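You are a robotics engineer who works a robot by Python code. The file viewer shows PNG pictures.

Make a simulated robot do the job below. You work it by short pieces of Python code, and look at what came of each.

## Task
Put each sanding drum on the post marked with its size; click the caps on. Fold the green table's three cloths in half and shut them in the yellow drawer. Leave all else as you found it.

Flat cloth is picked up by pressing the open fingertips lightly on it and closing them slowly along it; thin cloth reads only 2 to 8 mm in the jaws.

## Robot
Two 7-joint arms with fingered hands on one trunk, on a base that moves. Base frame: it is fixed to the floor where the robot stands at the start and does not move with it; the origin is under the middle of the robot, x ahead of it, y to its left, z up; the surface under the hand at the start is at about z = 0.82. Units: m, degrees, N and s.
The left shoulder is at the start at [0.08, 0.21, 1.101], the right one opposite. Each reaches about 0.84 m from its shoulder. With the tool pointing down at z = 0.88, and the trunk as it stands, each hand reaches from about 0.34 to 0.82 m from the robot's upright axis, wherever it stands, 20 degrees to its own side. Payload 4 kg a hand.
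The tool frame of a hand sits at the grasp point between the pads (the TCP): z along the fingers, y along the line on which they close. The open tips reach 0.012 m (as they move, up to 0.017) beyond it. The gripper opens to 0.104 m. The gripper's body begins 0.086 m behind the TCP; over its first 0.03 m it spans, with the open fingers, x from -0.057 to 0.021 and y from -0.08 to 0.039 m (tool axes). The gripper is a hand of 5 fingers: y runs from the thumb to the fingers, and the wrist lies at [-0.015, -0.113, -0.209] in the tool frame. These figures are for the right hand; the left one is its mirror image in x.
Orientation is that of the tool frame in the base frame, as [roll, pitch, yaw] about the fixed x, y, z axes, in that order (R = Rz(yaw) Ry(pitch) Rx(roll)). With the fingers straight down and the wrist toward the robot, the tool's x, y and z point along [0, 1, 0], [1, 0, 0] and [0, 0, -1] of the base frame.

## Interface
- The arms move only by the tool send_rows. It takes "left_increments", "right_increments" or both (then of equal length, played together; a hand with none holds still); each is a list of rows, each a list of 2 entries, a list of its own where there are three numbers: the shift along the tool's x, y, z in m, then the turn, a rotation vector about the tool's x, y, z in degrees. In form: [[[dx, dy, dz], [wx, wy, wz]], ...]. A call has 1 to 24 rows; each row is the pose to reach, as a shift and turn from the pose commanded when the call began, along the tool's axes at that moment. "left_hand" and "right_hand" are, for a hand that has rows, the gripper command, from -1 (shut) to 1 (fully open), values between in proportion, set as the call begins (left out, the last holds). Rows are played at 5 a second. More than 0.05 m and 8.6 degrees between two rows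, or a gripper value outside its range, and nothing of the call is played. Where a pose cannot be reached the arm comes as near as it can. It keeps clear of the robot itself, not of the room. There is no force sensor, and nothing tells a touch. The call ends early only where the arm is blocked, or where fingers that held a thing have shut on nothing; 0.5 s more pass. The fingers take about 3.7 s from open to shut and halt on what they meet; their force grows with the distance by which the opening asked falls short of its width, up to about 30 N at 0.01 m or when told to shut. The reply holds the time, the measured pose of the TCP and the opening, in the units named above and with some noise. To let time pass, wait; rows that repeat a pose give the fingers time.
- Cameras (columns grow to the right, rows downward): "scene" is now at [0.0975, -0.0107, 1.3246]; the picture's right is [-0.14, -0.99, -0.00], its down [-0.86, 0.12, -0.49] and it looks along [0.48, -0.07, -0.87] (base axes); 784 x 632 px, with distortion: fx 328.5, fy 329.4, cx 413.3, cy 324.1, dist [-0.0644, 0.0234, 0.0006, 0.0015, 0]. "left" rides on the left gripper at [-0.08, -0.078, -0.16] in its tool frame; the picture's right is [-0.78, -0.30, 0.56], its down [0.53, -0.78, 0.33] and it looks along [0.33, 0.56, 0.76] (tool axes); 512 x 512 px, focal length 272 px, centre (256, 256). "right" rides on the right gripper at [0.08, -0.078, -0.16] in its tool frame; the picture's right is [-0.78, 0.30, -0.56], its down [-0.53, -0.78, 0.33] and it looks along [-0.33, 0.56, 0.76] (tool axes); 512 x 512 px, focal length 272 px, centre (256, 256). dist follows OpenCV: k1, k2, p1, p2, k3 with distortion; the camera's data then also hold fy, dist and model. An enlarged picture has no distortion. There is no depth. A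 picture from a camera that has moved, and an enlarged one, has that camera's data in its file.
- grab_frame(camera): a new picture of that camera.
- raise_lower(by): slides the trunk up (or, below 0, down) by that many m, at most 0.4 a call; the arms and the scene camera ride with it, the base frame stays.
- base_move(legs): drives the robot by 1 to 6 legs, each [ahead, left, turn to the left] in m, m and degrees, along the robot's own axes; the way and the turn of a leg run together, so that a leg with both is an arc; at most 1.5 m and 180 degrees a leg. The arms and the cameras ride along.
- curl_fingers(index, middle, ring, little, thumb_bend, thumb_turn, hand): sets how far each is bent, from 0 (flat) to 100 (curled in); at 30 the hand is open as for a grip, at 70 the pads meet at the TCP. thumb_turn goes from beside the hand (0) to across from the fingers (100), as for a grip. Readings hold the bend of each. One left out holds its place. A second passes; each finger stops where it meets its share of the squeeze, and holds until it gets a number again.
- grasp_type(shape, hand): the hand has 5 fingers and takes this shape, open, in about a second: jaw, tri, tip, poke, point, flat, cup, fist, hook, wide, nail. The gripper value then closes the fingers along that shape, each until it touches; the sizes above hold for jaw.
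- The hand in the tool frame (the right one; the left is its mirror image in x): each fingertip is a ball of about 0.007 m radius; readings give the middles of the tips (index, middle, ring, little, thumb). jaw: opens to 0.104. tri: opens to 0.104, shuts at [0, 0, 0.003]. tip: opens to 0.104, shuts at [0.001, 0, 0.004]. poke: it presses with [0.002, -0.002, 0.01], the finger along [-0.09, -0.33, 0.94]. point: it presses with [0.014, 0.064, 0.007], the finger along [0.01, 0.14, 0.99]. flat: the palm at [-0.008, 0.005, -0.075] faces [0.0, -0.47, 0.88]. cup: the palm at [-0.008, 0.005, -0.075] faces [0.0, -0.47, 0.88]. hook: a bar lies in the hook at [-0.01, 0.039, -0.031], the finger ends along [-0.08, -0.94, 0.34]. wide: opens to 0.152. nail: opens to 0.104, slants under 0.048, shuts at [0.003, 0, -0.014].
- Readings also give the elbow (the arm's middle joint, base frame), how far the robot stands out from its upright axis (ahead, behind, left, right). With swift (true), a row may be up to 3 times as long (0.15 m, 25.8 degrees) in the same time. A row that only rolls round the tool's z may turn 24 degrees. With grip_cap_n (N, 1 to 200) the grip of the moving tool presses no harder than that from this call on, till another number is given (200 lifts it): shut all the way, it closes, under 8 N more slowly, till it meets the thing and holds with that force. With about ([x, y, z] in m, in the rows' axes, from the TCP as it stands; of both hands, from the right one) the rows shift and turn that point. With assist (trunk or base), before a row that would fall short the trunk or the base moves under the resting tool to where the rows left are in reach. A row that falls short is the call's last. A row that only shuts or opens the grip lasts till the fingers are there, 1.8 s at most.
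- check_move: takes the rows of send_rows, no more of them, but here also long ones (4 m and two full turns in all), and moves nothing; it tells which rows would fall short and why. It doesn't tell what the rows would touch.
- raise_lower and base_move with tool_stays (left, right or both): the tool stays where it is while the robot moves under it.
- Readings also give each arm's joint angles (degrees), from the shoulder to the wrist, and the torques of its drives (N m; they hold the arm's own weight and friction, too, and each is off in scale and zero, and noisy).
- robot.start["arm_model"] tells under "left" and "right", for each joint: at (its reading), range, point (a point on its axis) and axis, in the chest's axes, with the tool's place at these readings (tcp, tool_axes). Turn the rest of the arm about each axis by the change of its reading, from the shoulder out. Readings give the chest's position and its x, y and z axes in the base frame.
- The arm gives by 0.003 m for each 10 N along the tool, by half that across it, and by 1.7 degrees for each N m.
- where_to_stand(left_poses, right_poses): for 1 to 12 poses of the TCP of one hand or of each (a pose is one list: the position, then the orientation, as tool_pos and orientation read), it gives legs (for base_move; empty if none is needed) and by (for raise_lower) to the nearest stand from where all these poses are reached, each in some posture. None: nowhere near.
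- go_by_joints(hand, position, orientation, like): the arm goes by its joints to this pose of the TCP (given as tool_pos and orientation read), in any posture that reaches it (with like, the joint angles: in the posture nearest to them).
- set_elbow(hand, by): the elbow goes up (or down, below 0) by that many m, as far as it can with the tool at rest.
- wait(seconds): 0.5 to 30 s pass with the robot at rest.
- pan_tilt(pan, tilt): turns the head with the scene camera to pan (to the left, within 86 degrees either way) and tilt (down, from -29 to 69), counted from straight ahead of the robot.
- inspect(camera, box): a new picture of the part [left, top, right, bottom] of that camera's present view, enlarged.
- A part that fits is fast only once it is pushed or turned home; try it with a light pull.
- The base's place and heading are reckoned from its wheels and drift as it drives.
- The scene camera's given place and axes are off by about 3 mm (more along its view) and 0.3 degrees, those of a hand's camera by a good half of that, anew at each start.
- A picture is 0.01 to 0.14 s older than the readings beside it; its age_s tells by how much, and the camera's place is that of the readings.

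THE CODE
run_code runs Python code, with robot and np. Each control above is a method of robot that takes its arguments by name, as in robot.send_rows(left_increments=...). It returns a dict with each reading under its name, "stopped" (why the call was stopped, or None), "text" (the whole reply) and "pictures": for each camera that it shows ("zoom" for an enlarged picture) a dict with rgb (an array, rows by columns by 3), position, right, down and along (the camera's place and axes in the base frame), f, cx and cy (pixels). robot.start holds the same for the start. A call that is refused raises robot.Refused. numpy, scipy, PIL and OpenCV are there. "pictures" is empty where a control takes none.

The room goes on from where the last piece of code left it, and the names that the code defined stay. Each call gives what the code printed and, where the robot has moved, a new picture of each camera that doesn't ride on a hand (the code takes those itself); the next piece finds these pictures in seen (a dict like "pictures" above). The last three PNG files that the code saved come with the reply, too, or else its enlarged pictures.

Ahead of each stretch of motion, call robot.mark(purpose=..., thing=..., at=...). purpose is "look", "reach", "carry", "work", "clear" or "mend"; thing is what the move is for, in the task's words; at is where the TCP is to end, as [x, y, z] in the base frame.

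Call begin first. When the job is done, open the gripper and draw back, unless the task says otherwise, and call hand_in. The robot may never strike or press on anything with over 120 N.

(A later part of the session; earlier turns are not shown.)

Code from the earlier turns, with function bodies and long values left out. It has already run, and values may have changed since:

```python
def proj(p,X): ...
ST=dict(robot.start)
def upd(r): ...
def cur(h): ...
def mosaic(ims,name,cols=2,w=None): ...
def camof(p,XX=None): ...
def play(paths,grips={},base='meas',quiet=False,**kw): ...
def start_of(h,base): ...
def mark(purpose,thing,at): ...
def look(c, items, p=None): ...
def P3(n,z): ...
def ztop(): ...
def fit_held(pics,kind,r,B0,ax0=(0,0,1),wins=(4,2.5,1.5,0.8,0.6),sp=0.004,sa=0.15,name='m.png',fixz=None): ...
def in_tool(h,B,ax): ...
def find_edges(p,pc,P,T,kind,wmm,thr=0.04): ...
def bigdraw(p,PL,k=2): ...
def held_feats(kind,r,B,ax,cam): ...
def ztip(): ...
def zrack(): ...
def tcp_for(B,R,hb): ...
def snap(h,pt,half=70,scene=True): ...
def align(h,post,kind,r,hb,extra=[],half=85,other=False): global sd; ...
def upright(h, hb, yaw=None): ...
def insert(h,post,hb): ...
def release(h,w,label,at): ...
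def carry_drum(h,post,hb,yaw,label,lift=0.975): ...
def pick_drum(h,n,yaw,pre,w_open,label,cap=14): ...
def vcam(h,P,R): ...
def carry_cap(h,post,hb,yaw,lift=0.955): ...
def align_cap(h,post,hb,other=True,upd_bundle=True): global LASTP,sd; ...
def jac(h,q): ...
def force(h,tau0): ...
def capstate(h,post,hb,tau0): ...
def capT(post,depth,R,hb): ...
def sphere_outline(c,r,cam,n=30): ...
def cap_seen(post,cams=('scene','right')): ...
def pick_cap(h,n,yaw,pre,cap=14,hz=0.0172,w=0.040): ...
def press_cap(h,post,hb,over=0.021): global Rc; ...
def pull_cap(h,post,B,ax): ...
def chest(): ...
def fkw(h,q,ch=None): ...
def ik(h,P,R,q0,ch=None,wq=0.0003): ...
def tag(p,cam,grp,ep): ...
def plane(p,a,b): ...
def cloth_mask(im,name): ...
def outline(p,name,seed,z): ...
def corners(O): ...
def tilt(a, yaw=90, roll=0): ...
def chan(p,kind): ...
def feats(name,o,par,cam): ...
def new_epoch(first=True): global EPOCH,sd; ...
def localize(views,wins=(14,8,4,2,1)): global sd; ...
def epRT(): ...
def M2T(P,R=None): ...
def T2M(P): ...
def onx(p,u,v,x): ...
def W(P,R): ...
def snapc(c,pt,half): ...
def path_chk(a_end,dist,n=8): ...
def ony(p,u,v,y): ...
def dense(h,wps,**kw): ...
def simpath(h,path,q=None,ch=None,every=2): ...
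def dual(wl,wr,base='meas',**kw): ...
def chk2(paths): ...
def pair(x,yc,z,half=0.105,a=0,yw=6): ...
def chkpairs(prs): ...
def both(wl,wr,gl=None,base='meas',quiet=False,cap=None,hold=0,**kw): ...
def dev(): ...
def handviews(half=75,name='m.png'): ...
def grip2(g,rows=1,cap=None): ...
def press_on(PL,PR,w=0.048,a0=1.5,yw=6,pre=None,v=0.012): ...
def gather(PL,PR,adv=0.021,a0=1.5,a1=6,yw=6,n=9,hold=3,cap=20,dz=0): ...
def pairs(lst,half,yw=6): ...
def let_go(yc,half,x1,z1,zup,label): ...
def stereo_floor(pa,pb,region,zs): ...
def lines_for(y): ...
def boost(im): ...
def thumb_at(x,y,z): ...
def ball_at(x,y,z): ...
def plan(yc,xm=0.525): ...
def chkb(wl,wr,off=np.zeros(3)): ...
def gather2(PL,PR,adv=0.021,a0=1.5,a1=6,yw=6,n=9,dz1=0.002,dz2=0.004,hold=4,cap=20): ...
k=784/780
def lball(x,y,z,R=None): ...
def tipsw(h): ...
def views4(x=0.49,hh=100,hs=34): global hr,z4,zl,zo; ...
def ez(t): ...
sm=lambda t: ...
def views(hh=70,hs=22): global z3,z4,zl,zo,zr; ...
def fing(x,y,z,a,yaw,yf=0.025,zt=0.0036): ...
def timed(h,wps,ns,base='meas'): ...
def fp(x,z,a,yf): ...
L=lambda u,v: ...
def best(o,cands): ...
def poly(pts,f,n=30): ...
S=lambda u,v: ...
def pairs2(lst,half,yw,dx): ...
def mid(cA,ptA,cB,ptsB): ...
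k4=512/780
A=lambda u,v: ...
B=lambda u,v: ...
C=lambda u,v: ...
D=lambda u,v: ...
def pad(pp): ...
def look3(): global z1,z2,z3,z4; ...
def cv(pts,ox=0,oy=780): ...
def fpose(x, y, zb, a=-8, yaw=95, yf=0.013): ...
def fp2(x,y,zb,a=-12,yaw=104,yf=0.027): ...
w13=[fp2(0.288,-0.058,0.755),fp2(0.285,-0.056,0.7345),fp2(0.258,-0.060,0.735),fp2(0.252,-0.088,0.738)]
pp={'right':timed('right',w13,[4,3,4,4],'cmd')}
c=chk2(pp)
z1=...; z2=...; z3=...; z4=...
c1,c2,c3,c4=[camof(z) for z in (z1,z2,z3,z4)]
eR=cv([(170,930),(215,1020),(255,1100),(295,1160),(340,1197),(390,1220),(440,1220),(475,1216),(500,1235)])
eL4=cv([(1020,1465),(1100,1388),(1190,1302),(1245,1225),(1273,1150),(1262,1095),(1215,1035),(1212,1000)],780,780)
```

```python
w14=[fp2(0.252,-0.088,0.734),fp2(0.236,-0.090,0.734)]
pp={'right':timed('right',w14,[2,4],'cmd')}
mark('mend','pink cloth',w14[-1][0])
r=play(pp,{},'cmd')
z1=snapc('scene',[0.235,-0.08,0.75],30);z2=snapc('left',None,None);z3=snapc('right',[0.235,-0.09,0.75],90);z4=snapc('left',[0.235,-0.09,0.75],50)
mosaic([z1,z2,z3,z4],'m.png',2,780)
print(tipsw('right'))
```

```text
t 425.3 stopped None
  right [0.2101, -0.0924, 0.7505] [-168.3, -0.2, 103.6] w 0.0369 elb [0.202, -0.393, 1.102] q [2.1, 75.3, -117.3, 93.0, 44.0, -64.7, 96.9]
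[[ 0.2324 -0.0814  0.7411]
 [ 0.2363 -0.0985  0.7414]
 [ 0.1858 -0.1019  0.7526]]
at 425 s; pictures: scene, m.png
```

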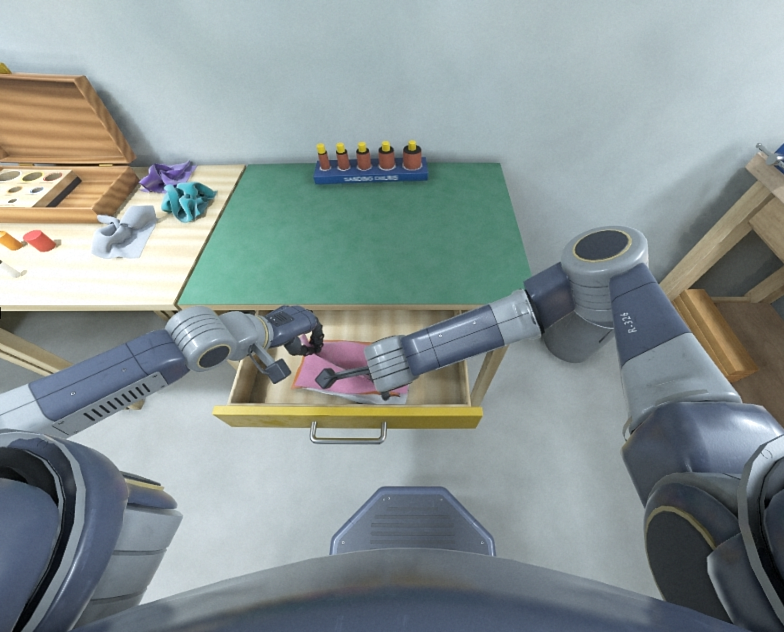

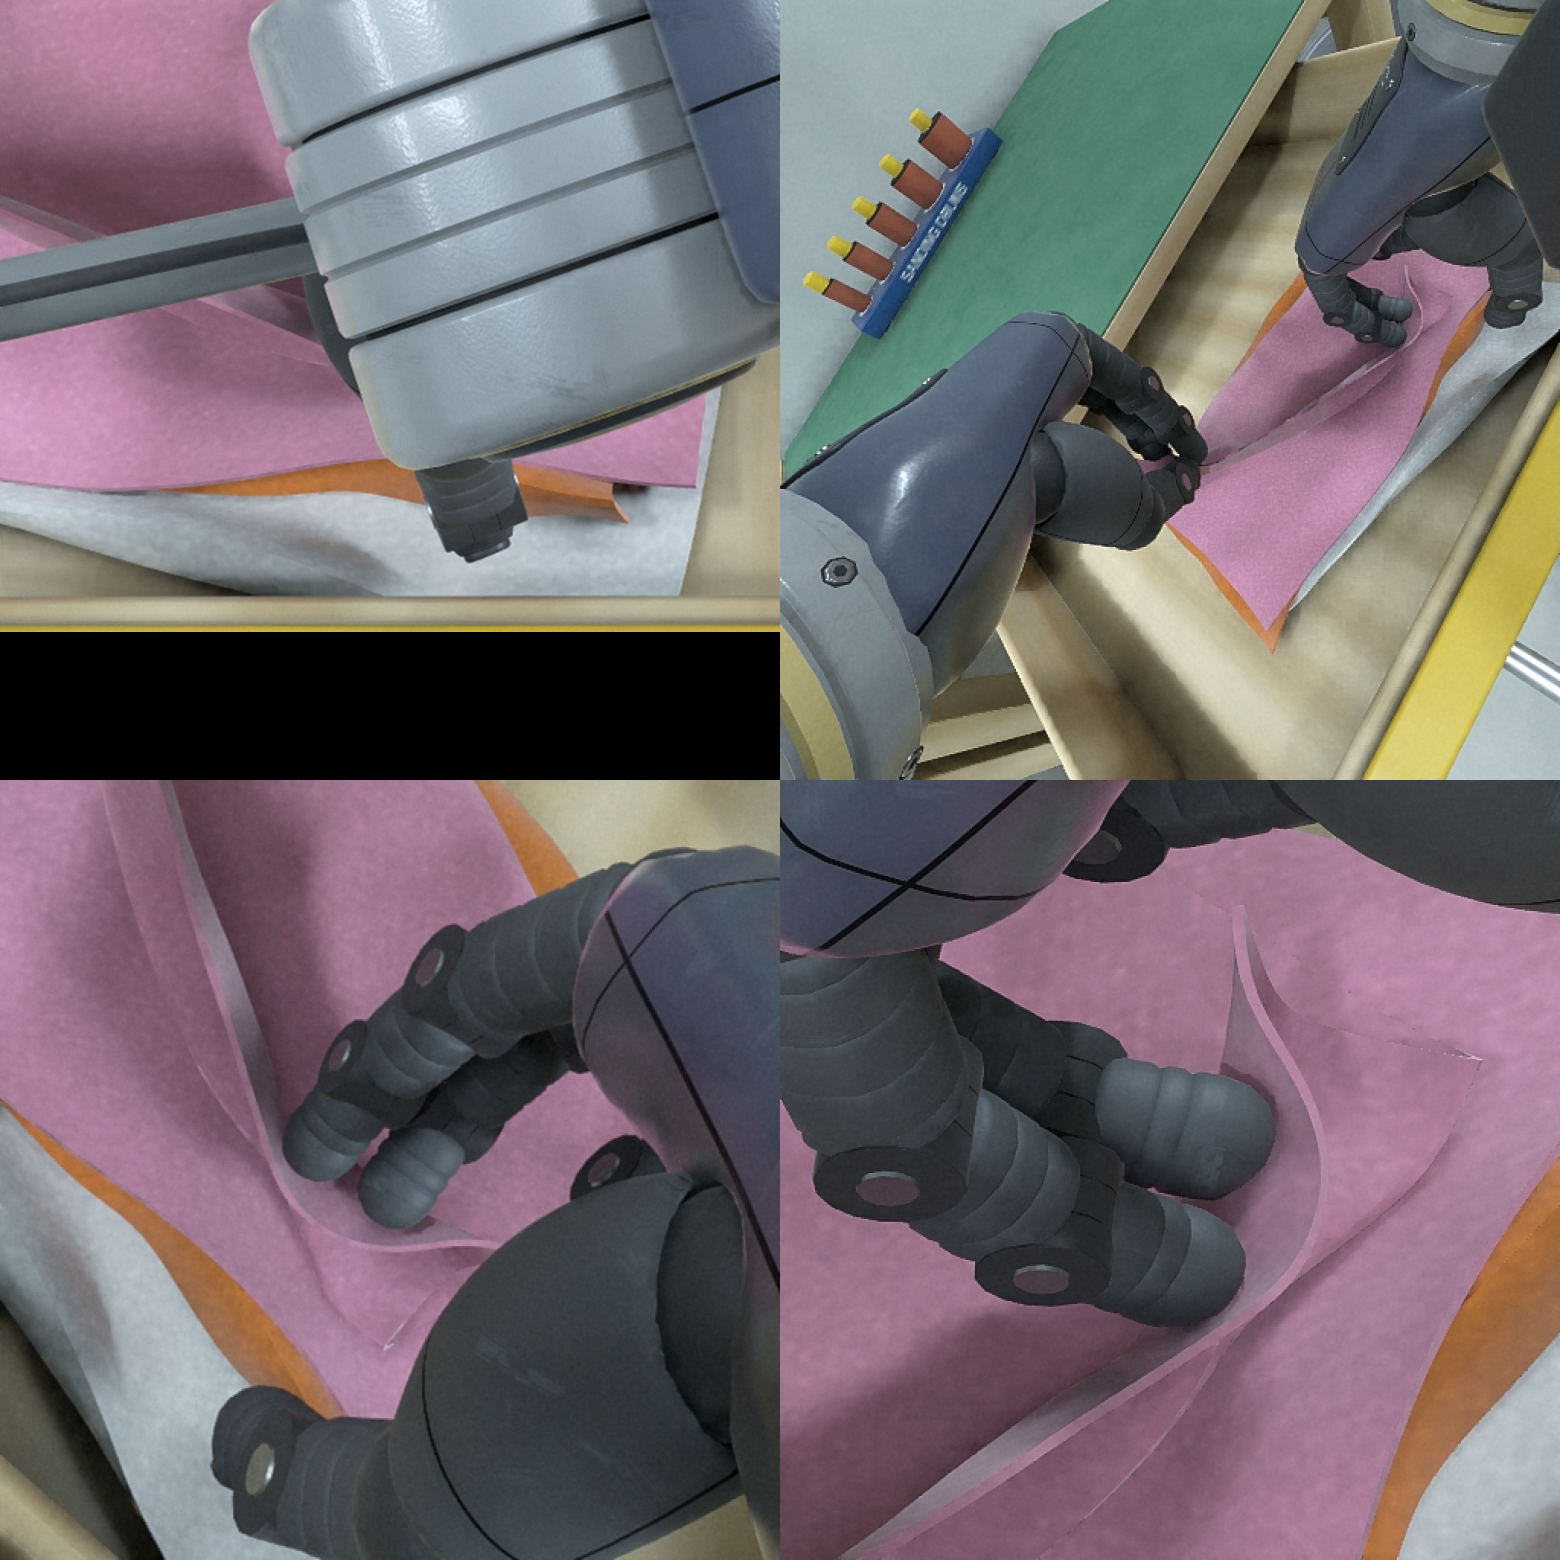

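```python
w15=[fp2(0.2345,-0.090,0.7365,yf=0.007)]
pp={'right':timed('right',w15,[6],'cmd')};pp['right']+=[pp['right'][-1]]*2
mark('mend','pink cloth',w15[-1][0])
r=play(pp,{'right':-1},'cmd',grip_cap_n=16)
z2=snapc('left',None,None);z3=snapc('right',[0.23,-0.09,0.75],70);z4=snapc('left',[0.23,-0.09,0.75],40)
mosaic([z3,z4],'m.png',2,780)
print(tipsw('right'),ST['right_fingertips'])
```

```text
t 427.4 stopped None
  right [0.2275, -0.0878, 0.7495] [-168.3, -0.2, 103.6] w 0.0 elb [0.203, -0.39, 1.106] q [1.4, 75.8, -116.9, 89.3, 45.9, -62.5, 94.2]
[[ 0.2262 -0.0818  0.7461]
 [ 0.2313 -0.0992  0.7444]
 [ 0.2199 -0.0936  0.7473]] [[0.0091, 0.0007, 0.0034], [-0.0091, 0.0018, 0.0048], [-0.0248, -0.0071, -0.0549], [-0.0368, -0.0086, -0.0626], [-0.0009, -0.0083, 0.004]]
at 428 s; pictures: scene, m.png
```

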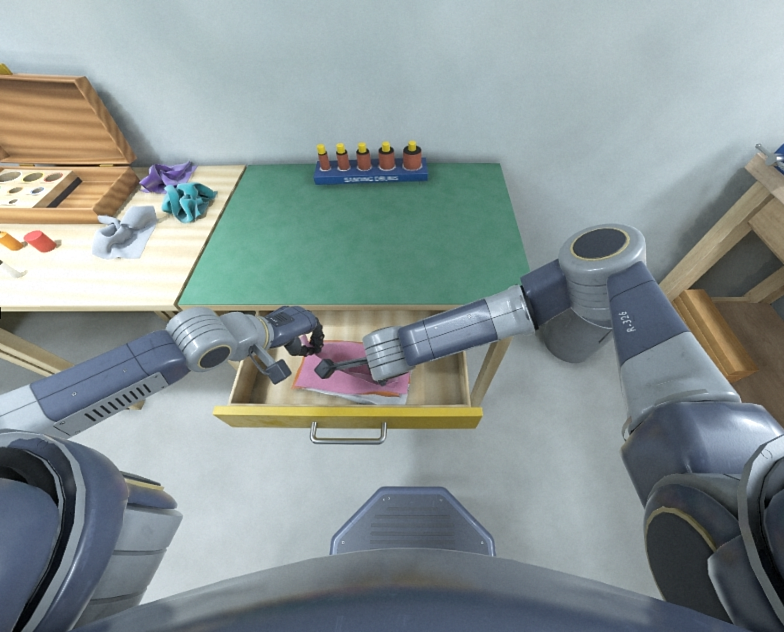

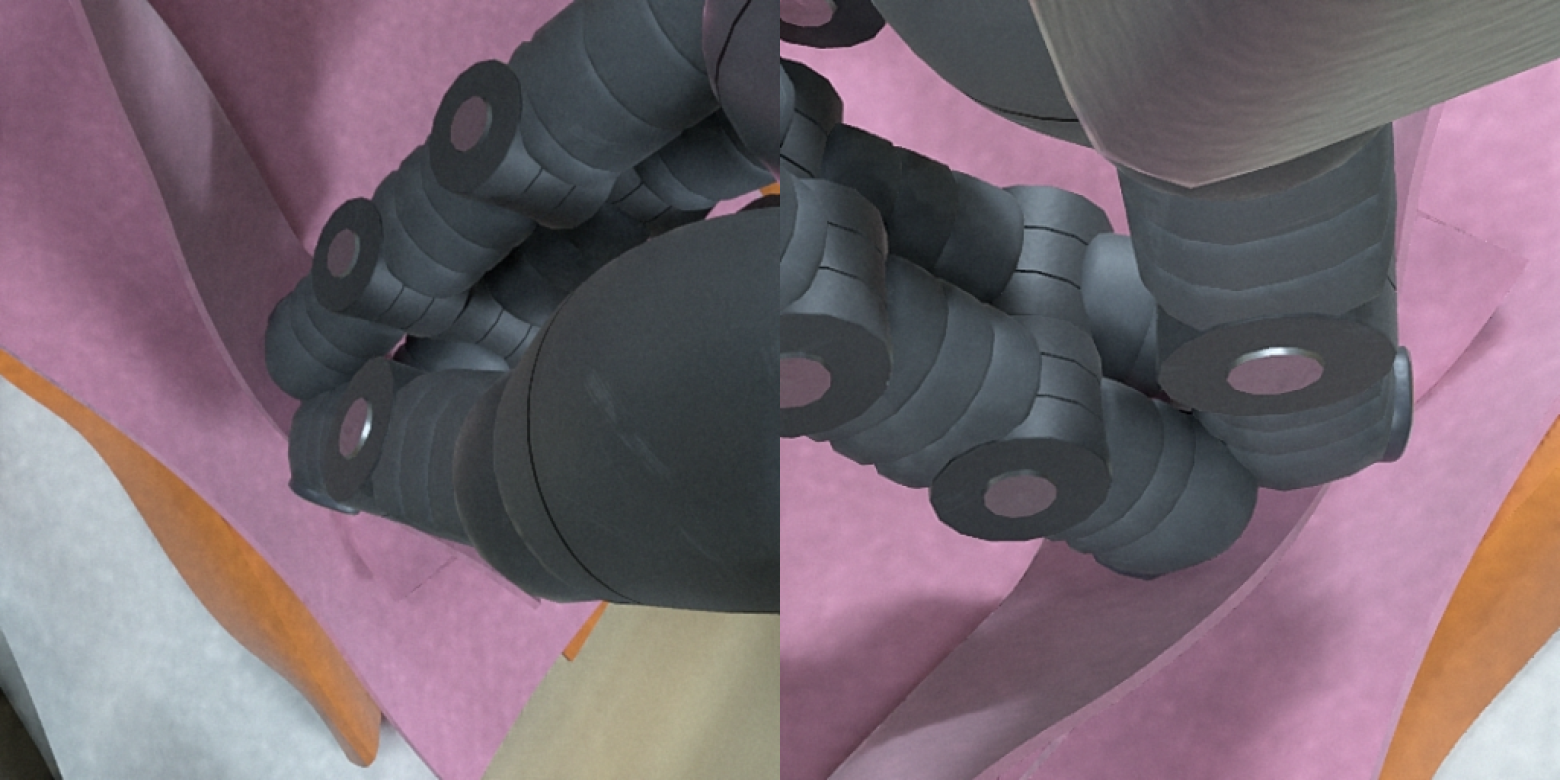

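```python
z1=snapc('scene',[0.25,-0.03,0.76],55);z2=snapc('left',None,None);z3=snapc('right',None,None);z4=snapc('scene',[0.23,-0.12,0.74],20)
mosaic([z1,z2,z3,z4],'m.png',2,780)
```

```text
at 428 s; pictures: m.png
```

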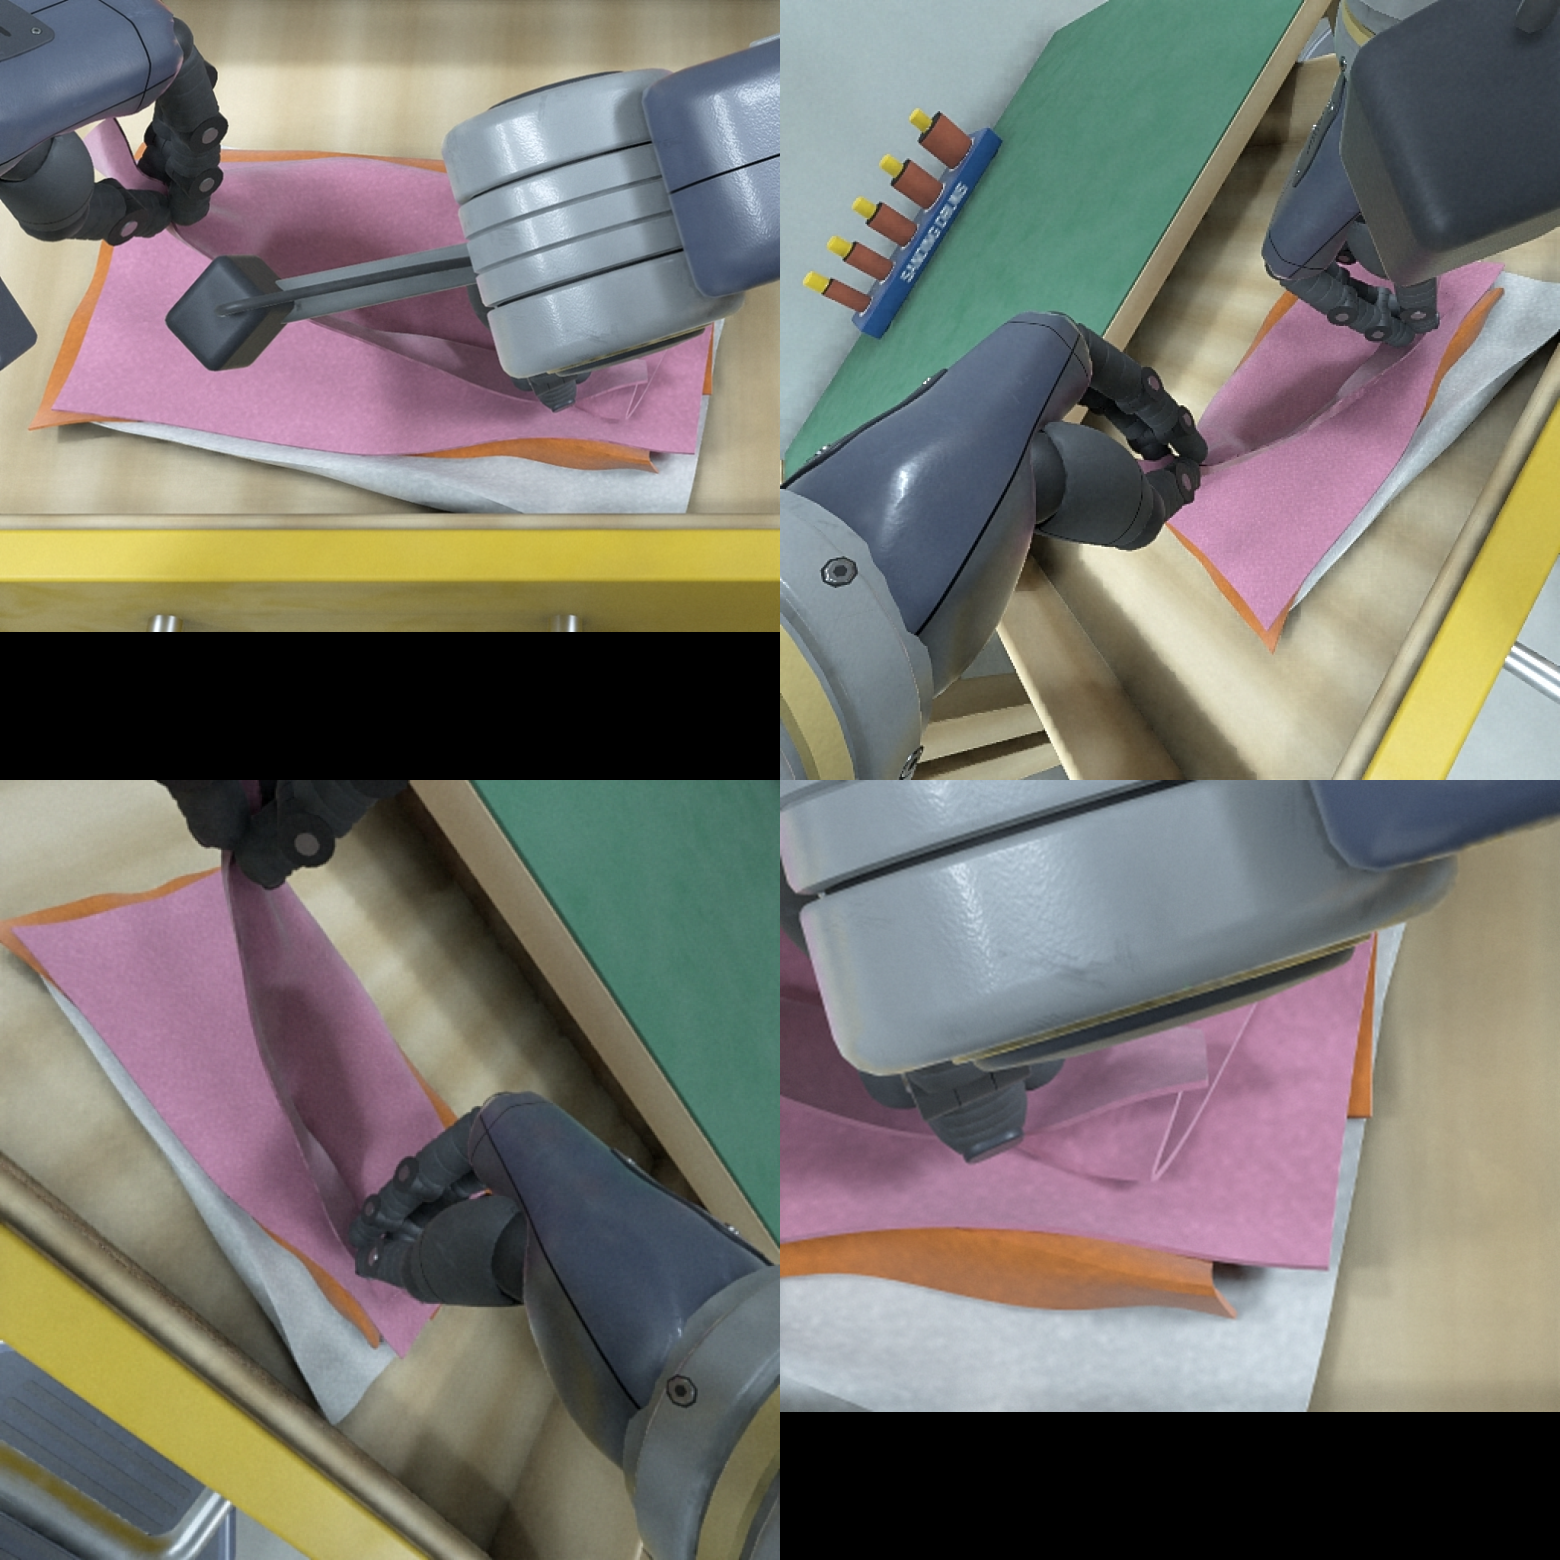

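```python
print(ST['right_bend'])
mark('mend','pink cloth',M2T([0.243,-0.089,0.747]))
r=upd(robot.curl_fingers(thumb_bend=52,hand='right'));print(r['stopped'],ST['right_bend'],ST['right_fingertips'])
yf=(ST['right_fingertips'][0][1]+ST['right_fingertips'][1][1])/2
w16=[fp2(0.243,-0.089,0.7355,a=-5,yf=yf)]
pp={'right':timed('right',w16,[4],'cmd')}
r=play(pp,{},'cmd')
z1=snapc('scene',[0.23,-0.11,0.74],20);z3=snapc('right',[0.23,-0.09,0.75],70);z4=snapc('left',[0.23,-0.09,0.75],40)
mosaic([z1,z3,z4],'m.png',2,780)
print(tipsw('right'),ST['right_fingertips'])
```

```text
[71.0, 71.0, 95.0, 96.0, 70.0, 100.0]
None [72.0, 74.0, 96.0, 98.0, 58.0, 100.0] [[0.0074, -0.0026, 0.0017], [-0.0095, -0.0059, 0.0008], [-0.0253, -0.0066, -0.0567], [-0.0363, -0.0082, -0.0637], [-0.0027, -0.0275, 0.0039]]
t 429.6 stopped None
  right [0.2458, -0.0843, 0.7471] [-175.1, 0.0, 103.7] w 0.0169 elb [0.202, -0.387, 1.1] q [1.0, 74.4, -118.5, 89.3, 36.4, -63.0, 99.6]
[[ 0.2422 -0.0805  0.7456]
 [ 0.2432 -0.0977  0.7468]
 [ 0.2151 -0.0987  0.7462]] [[0.0074, -0.0026, 0.0017], [-0.0095, -0.0059, 0.0008], [-0.0253, -0.0066, -0.0567], [-0.0363, -0.0082, -0.0637], [-0.0037, -0.0332, 0.0037]]
at 430 s; pictures: scene, m.png
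```

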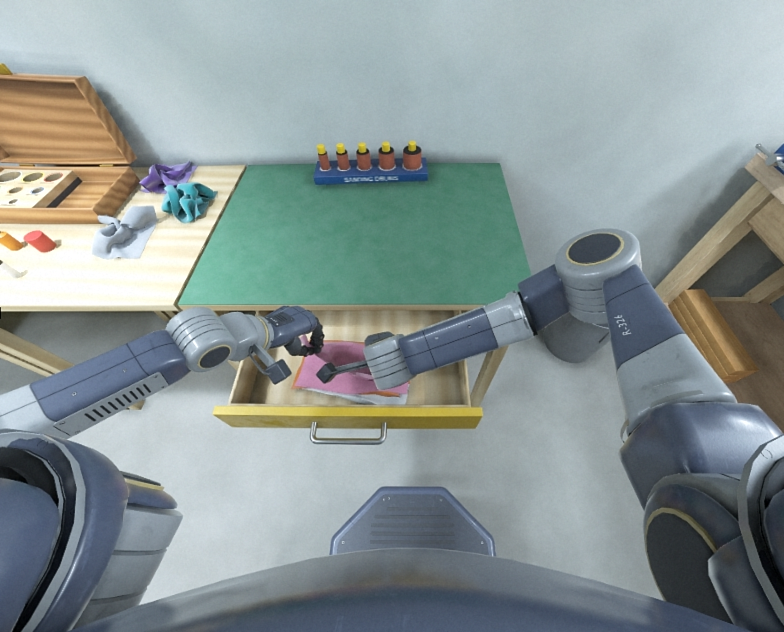

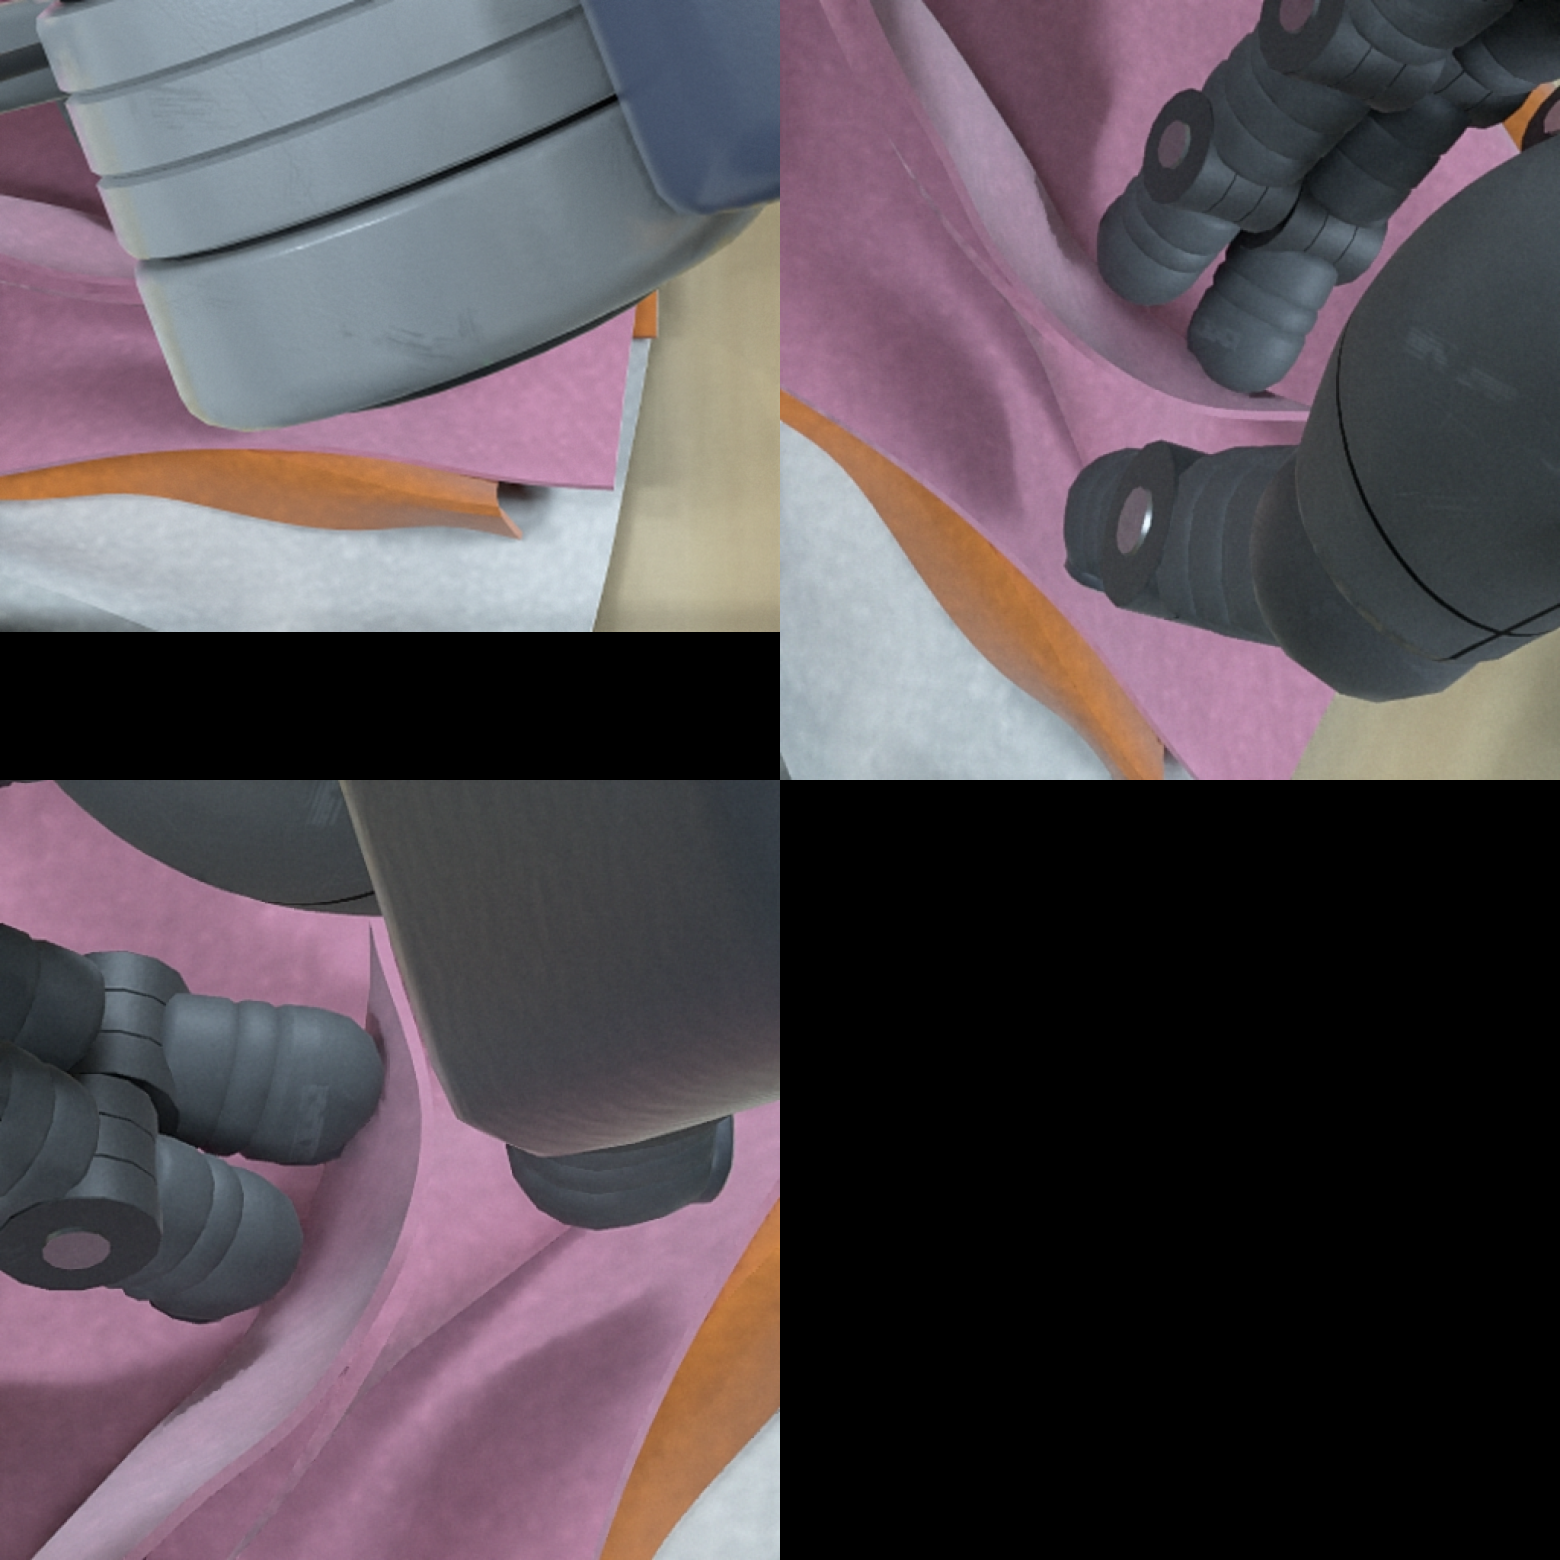

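```python
mark('mend','pink cloth',cur('right')[0])
r=upd(robot.curl_fingers(thumb_bend=76,hand='right'));print(r['stopped'],ST['right_bend'],ST['right_fingertips'],ST['right_grip_width'])
z3=snapc('right',[0.235,-0.09,0.75],70);z4=snapc('left',[0.235,-0.09,0.75],40)
mosaic([z3,z4],'m.png',2,780)
```

```text
None [72.0, 72.0, 96.0, 98.0, 68.0, 100.0] [[0.0085, -0.0011, 0.003], [-0.0071, -0.0013, 0.003], [-0.0253, -0.0066, -0.0567], [-0.0363, -0.0082, -0.0637], [0.0003, -0.0118, 0.0036]] 0.0
at 432 s; pictures: scene, m.png
```

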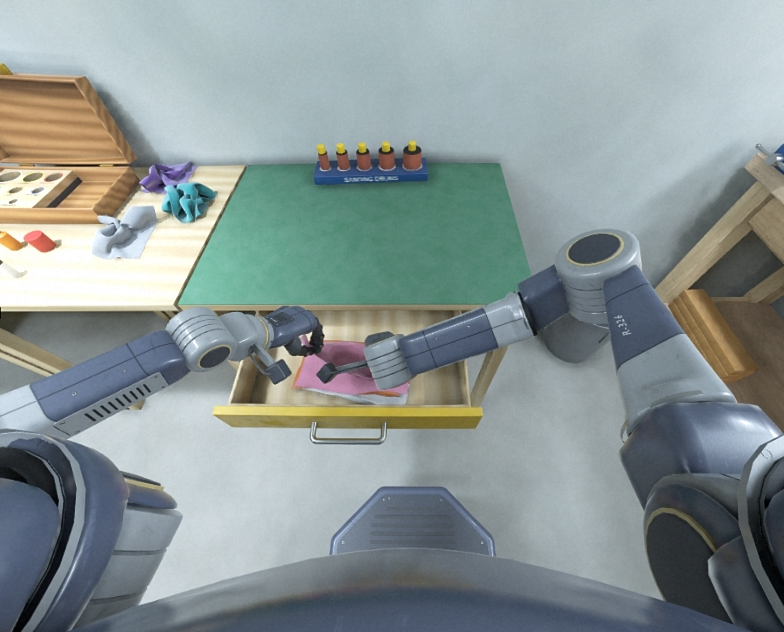

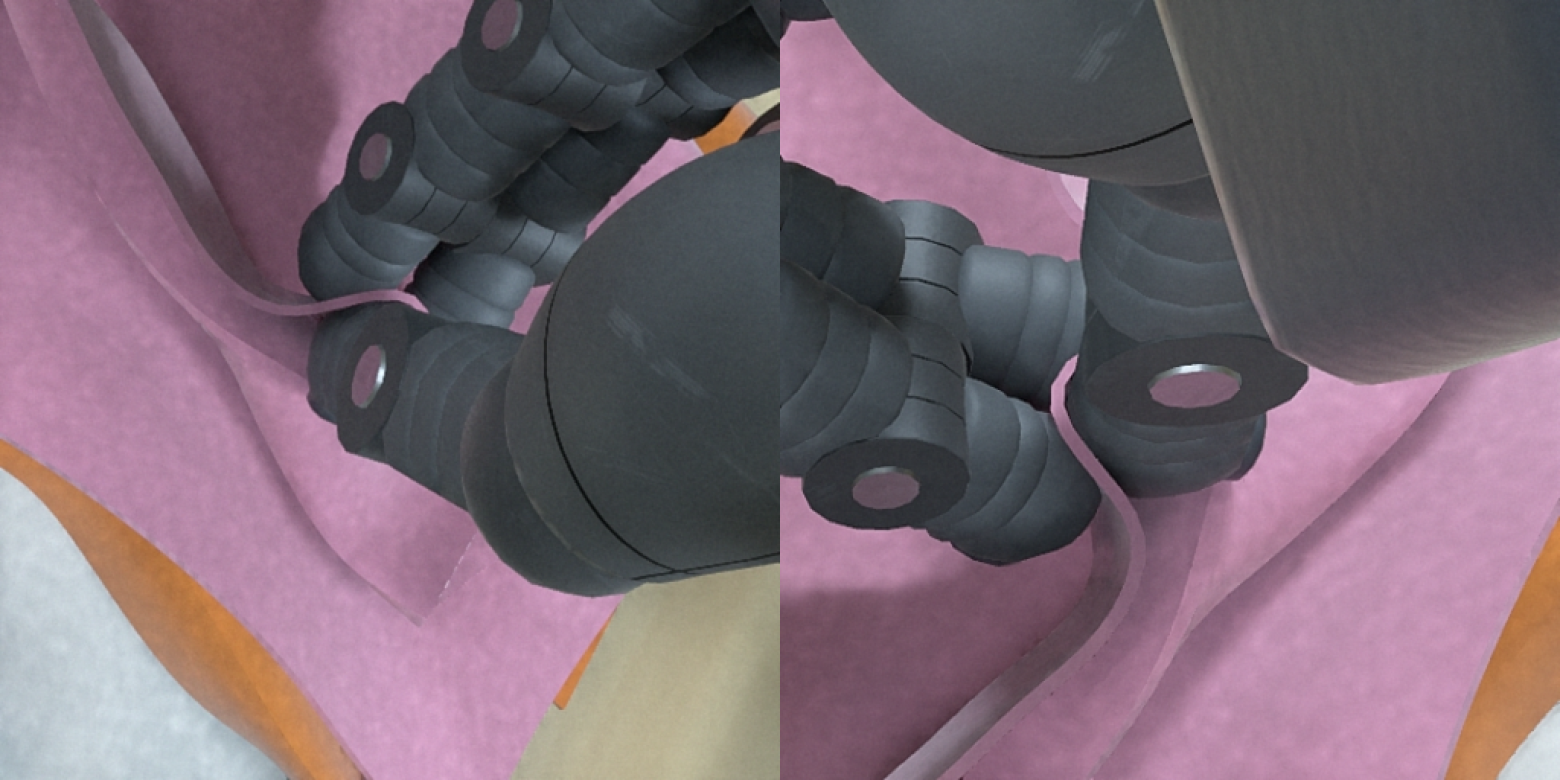

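```python
wl=[W([0.283,0.046,0.836],tilt(4,62)),W([0.328,0.052,0.848],tilt(5,68))]
wr=[W([0.272,-0.098,0.802],tilt(0,107)),W([0.325,-0.106,0.848],tilt(5,110))]
pp={'left':timed('left',wl,[4,5],'cmd'),'right':timed('right',wr,[4,5],'cmd')}
c=chk2(pp);print(c)
if c==['every row is in reach']:
    mark('mend','pink cloth',wr[-1][0])
    r=play(pp,{},'cmd')
    z1=snapc('scene',[0.27,-0.03,0.78],60);z2=snapc('left',None,None);z3=snapc('right',None,None)
    mosaic([z1,z2,z3],'m.png',2,780)
```

```text
['every row is in reach']
t 438.5 stopped None
  left [0.3278, 0.054, 0.8484] [174.8, 0.3, 67.9] w 0.0023 elb [-0.004, 0.329, 1.071] q [69.6, 69.8, -103.1, 106.9, 48.8, -44.8, 27.5]
  right [0.3239, -0.1034, 0.8488] [174.8, 0.1, 109.5] w 0.0 elb [0.202, -0.437, 1.171] q [10.4, 88.6, -114.8, 95.6, 38.1, -56.7, 90.7]
at 439 s; pictures: scene, m.png
```

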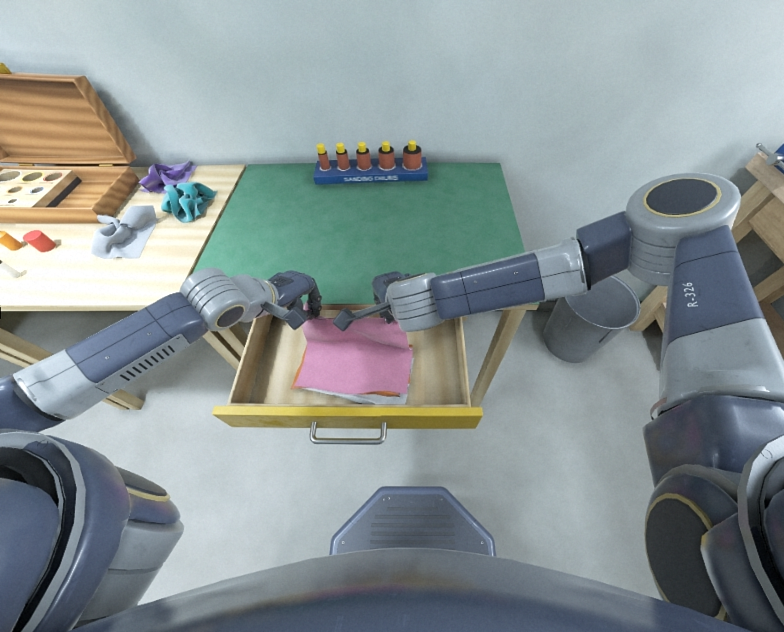

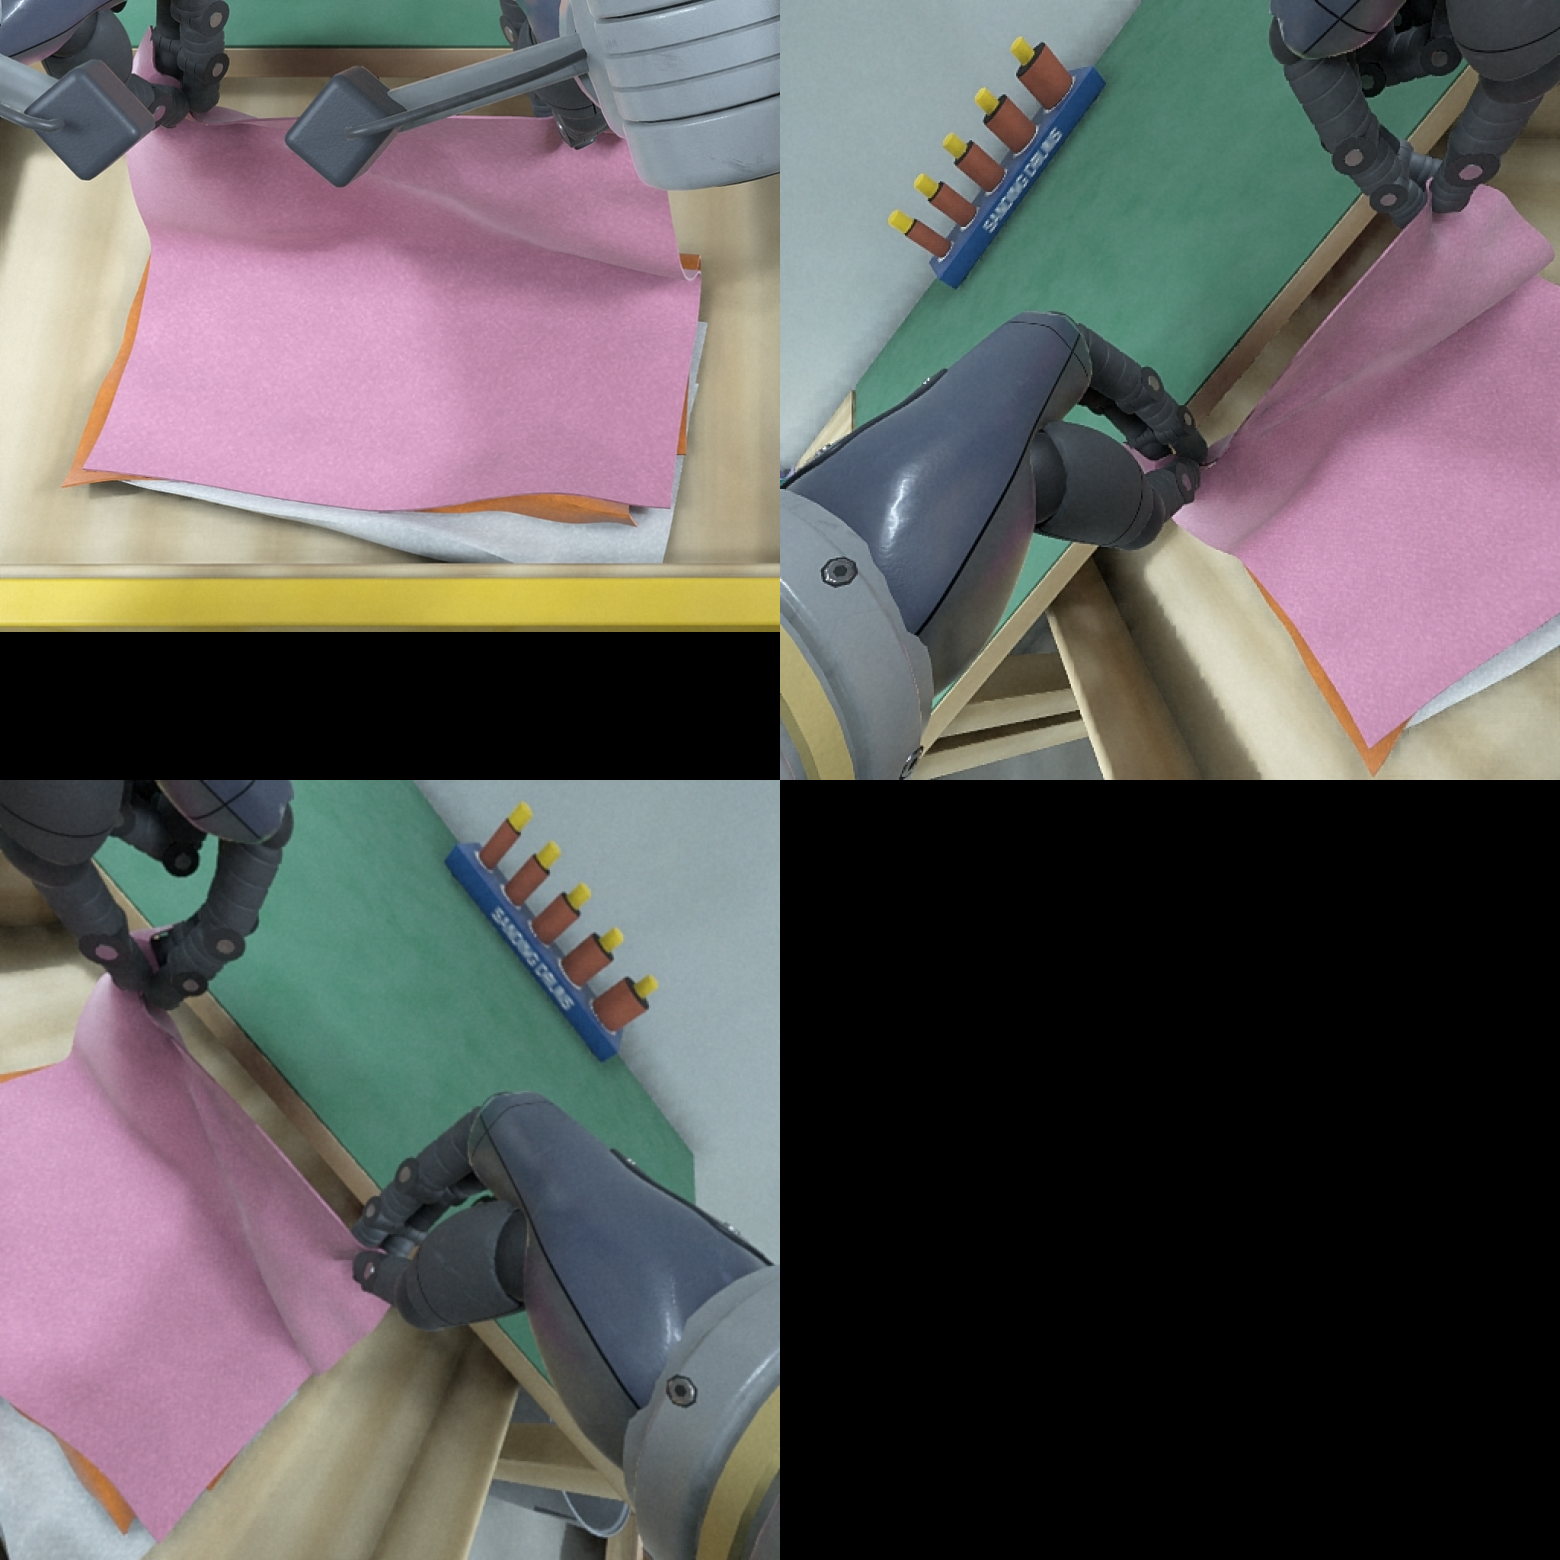

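```python
arc=[(0.339,0.863,5),(0.290,0.846,5),(0.2505,0.817,5),(0.232,0.783,4),(0.227,0.760,3),(0.227,0.748,3)]
wl=[W([x+0.001,0.052,z-(0.004 if i==0 else 0)],tilt(a,68)) for i,(x,z,a) in enumerate(arc)]
wr=[W([x-0.001,-0.106,z],tilt(a,110)) for x,z,a in arc]
ns=[3,4,4,3,3,2]
pp={'left':timed('left',wl,ns,'cmd'),'right':timed('right',wr,ns,'cmd')}
c=chk2(pp);print(c)
if c==['every row is in reach']:
    mark('work','pink cloth',wr[-1][0])
    r=play(pp,{},'cmd')
    z1=snapc('scene',[0.25,-0.03,0.75],60);z2=snapc('left',None,None);z3=snapc('right',None,None);z4=snapc('left',[0.23,-0.06,0.74],100)
    mosaic([z1,z2,z3,z4],'m.png',2,780)
    print(tipsw('left'),tipsw('right'))
```

```text
['every row is in reach']
t 442.8 stopped None
  left [0.2278, 0.0543, 0.7478] [176.7, 0.3, 67.9] w 0.0023 elb [-0.1, 0.314, 1.015] q [90.0, 56.6, -126.6, 111.7, 25.4, -37.4, 28.7]
  right [0.2245, -0.1024, 0.7485] [176.6, 0.2, 109.4] w 0.0 elb [0.197, -0.41, 1.091] q [5.7, 72.5, -124.8, 99.1, 18.6, -65.9, 107.4]
[[0.2298 0.0418 0.744 ]
 [0.2364 0.0578 0.7461]
 [0.224  0.0517 0.7458]] [[ 0.2239 -0.097   0.7462]
 [ 0.2271 -0.113   0.7449]
 [ 0.2158 -0.1075  0.7457]]
at 443 s; pictures: scene, m.png
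```

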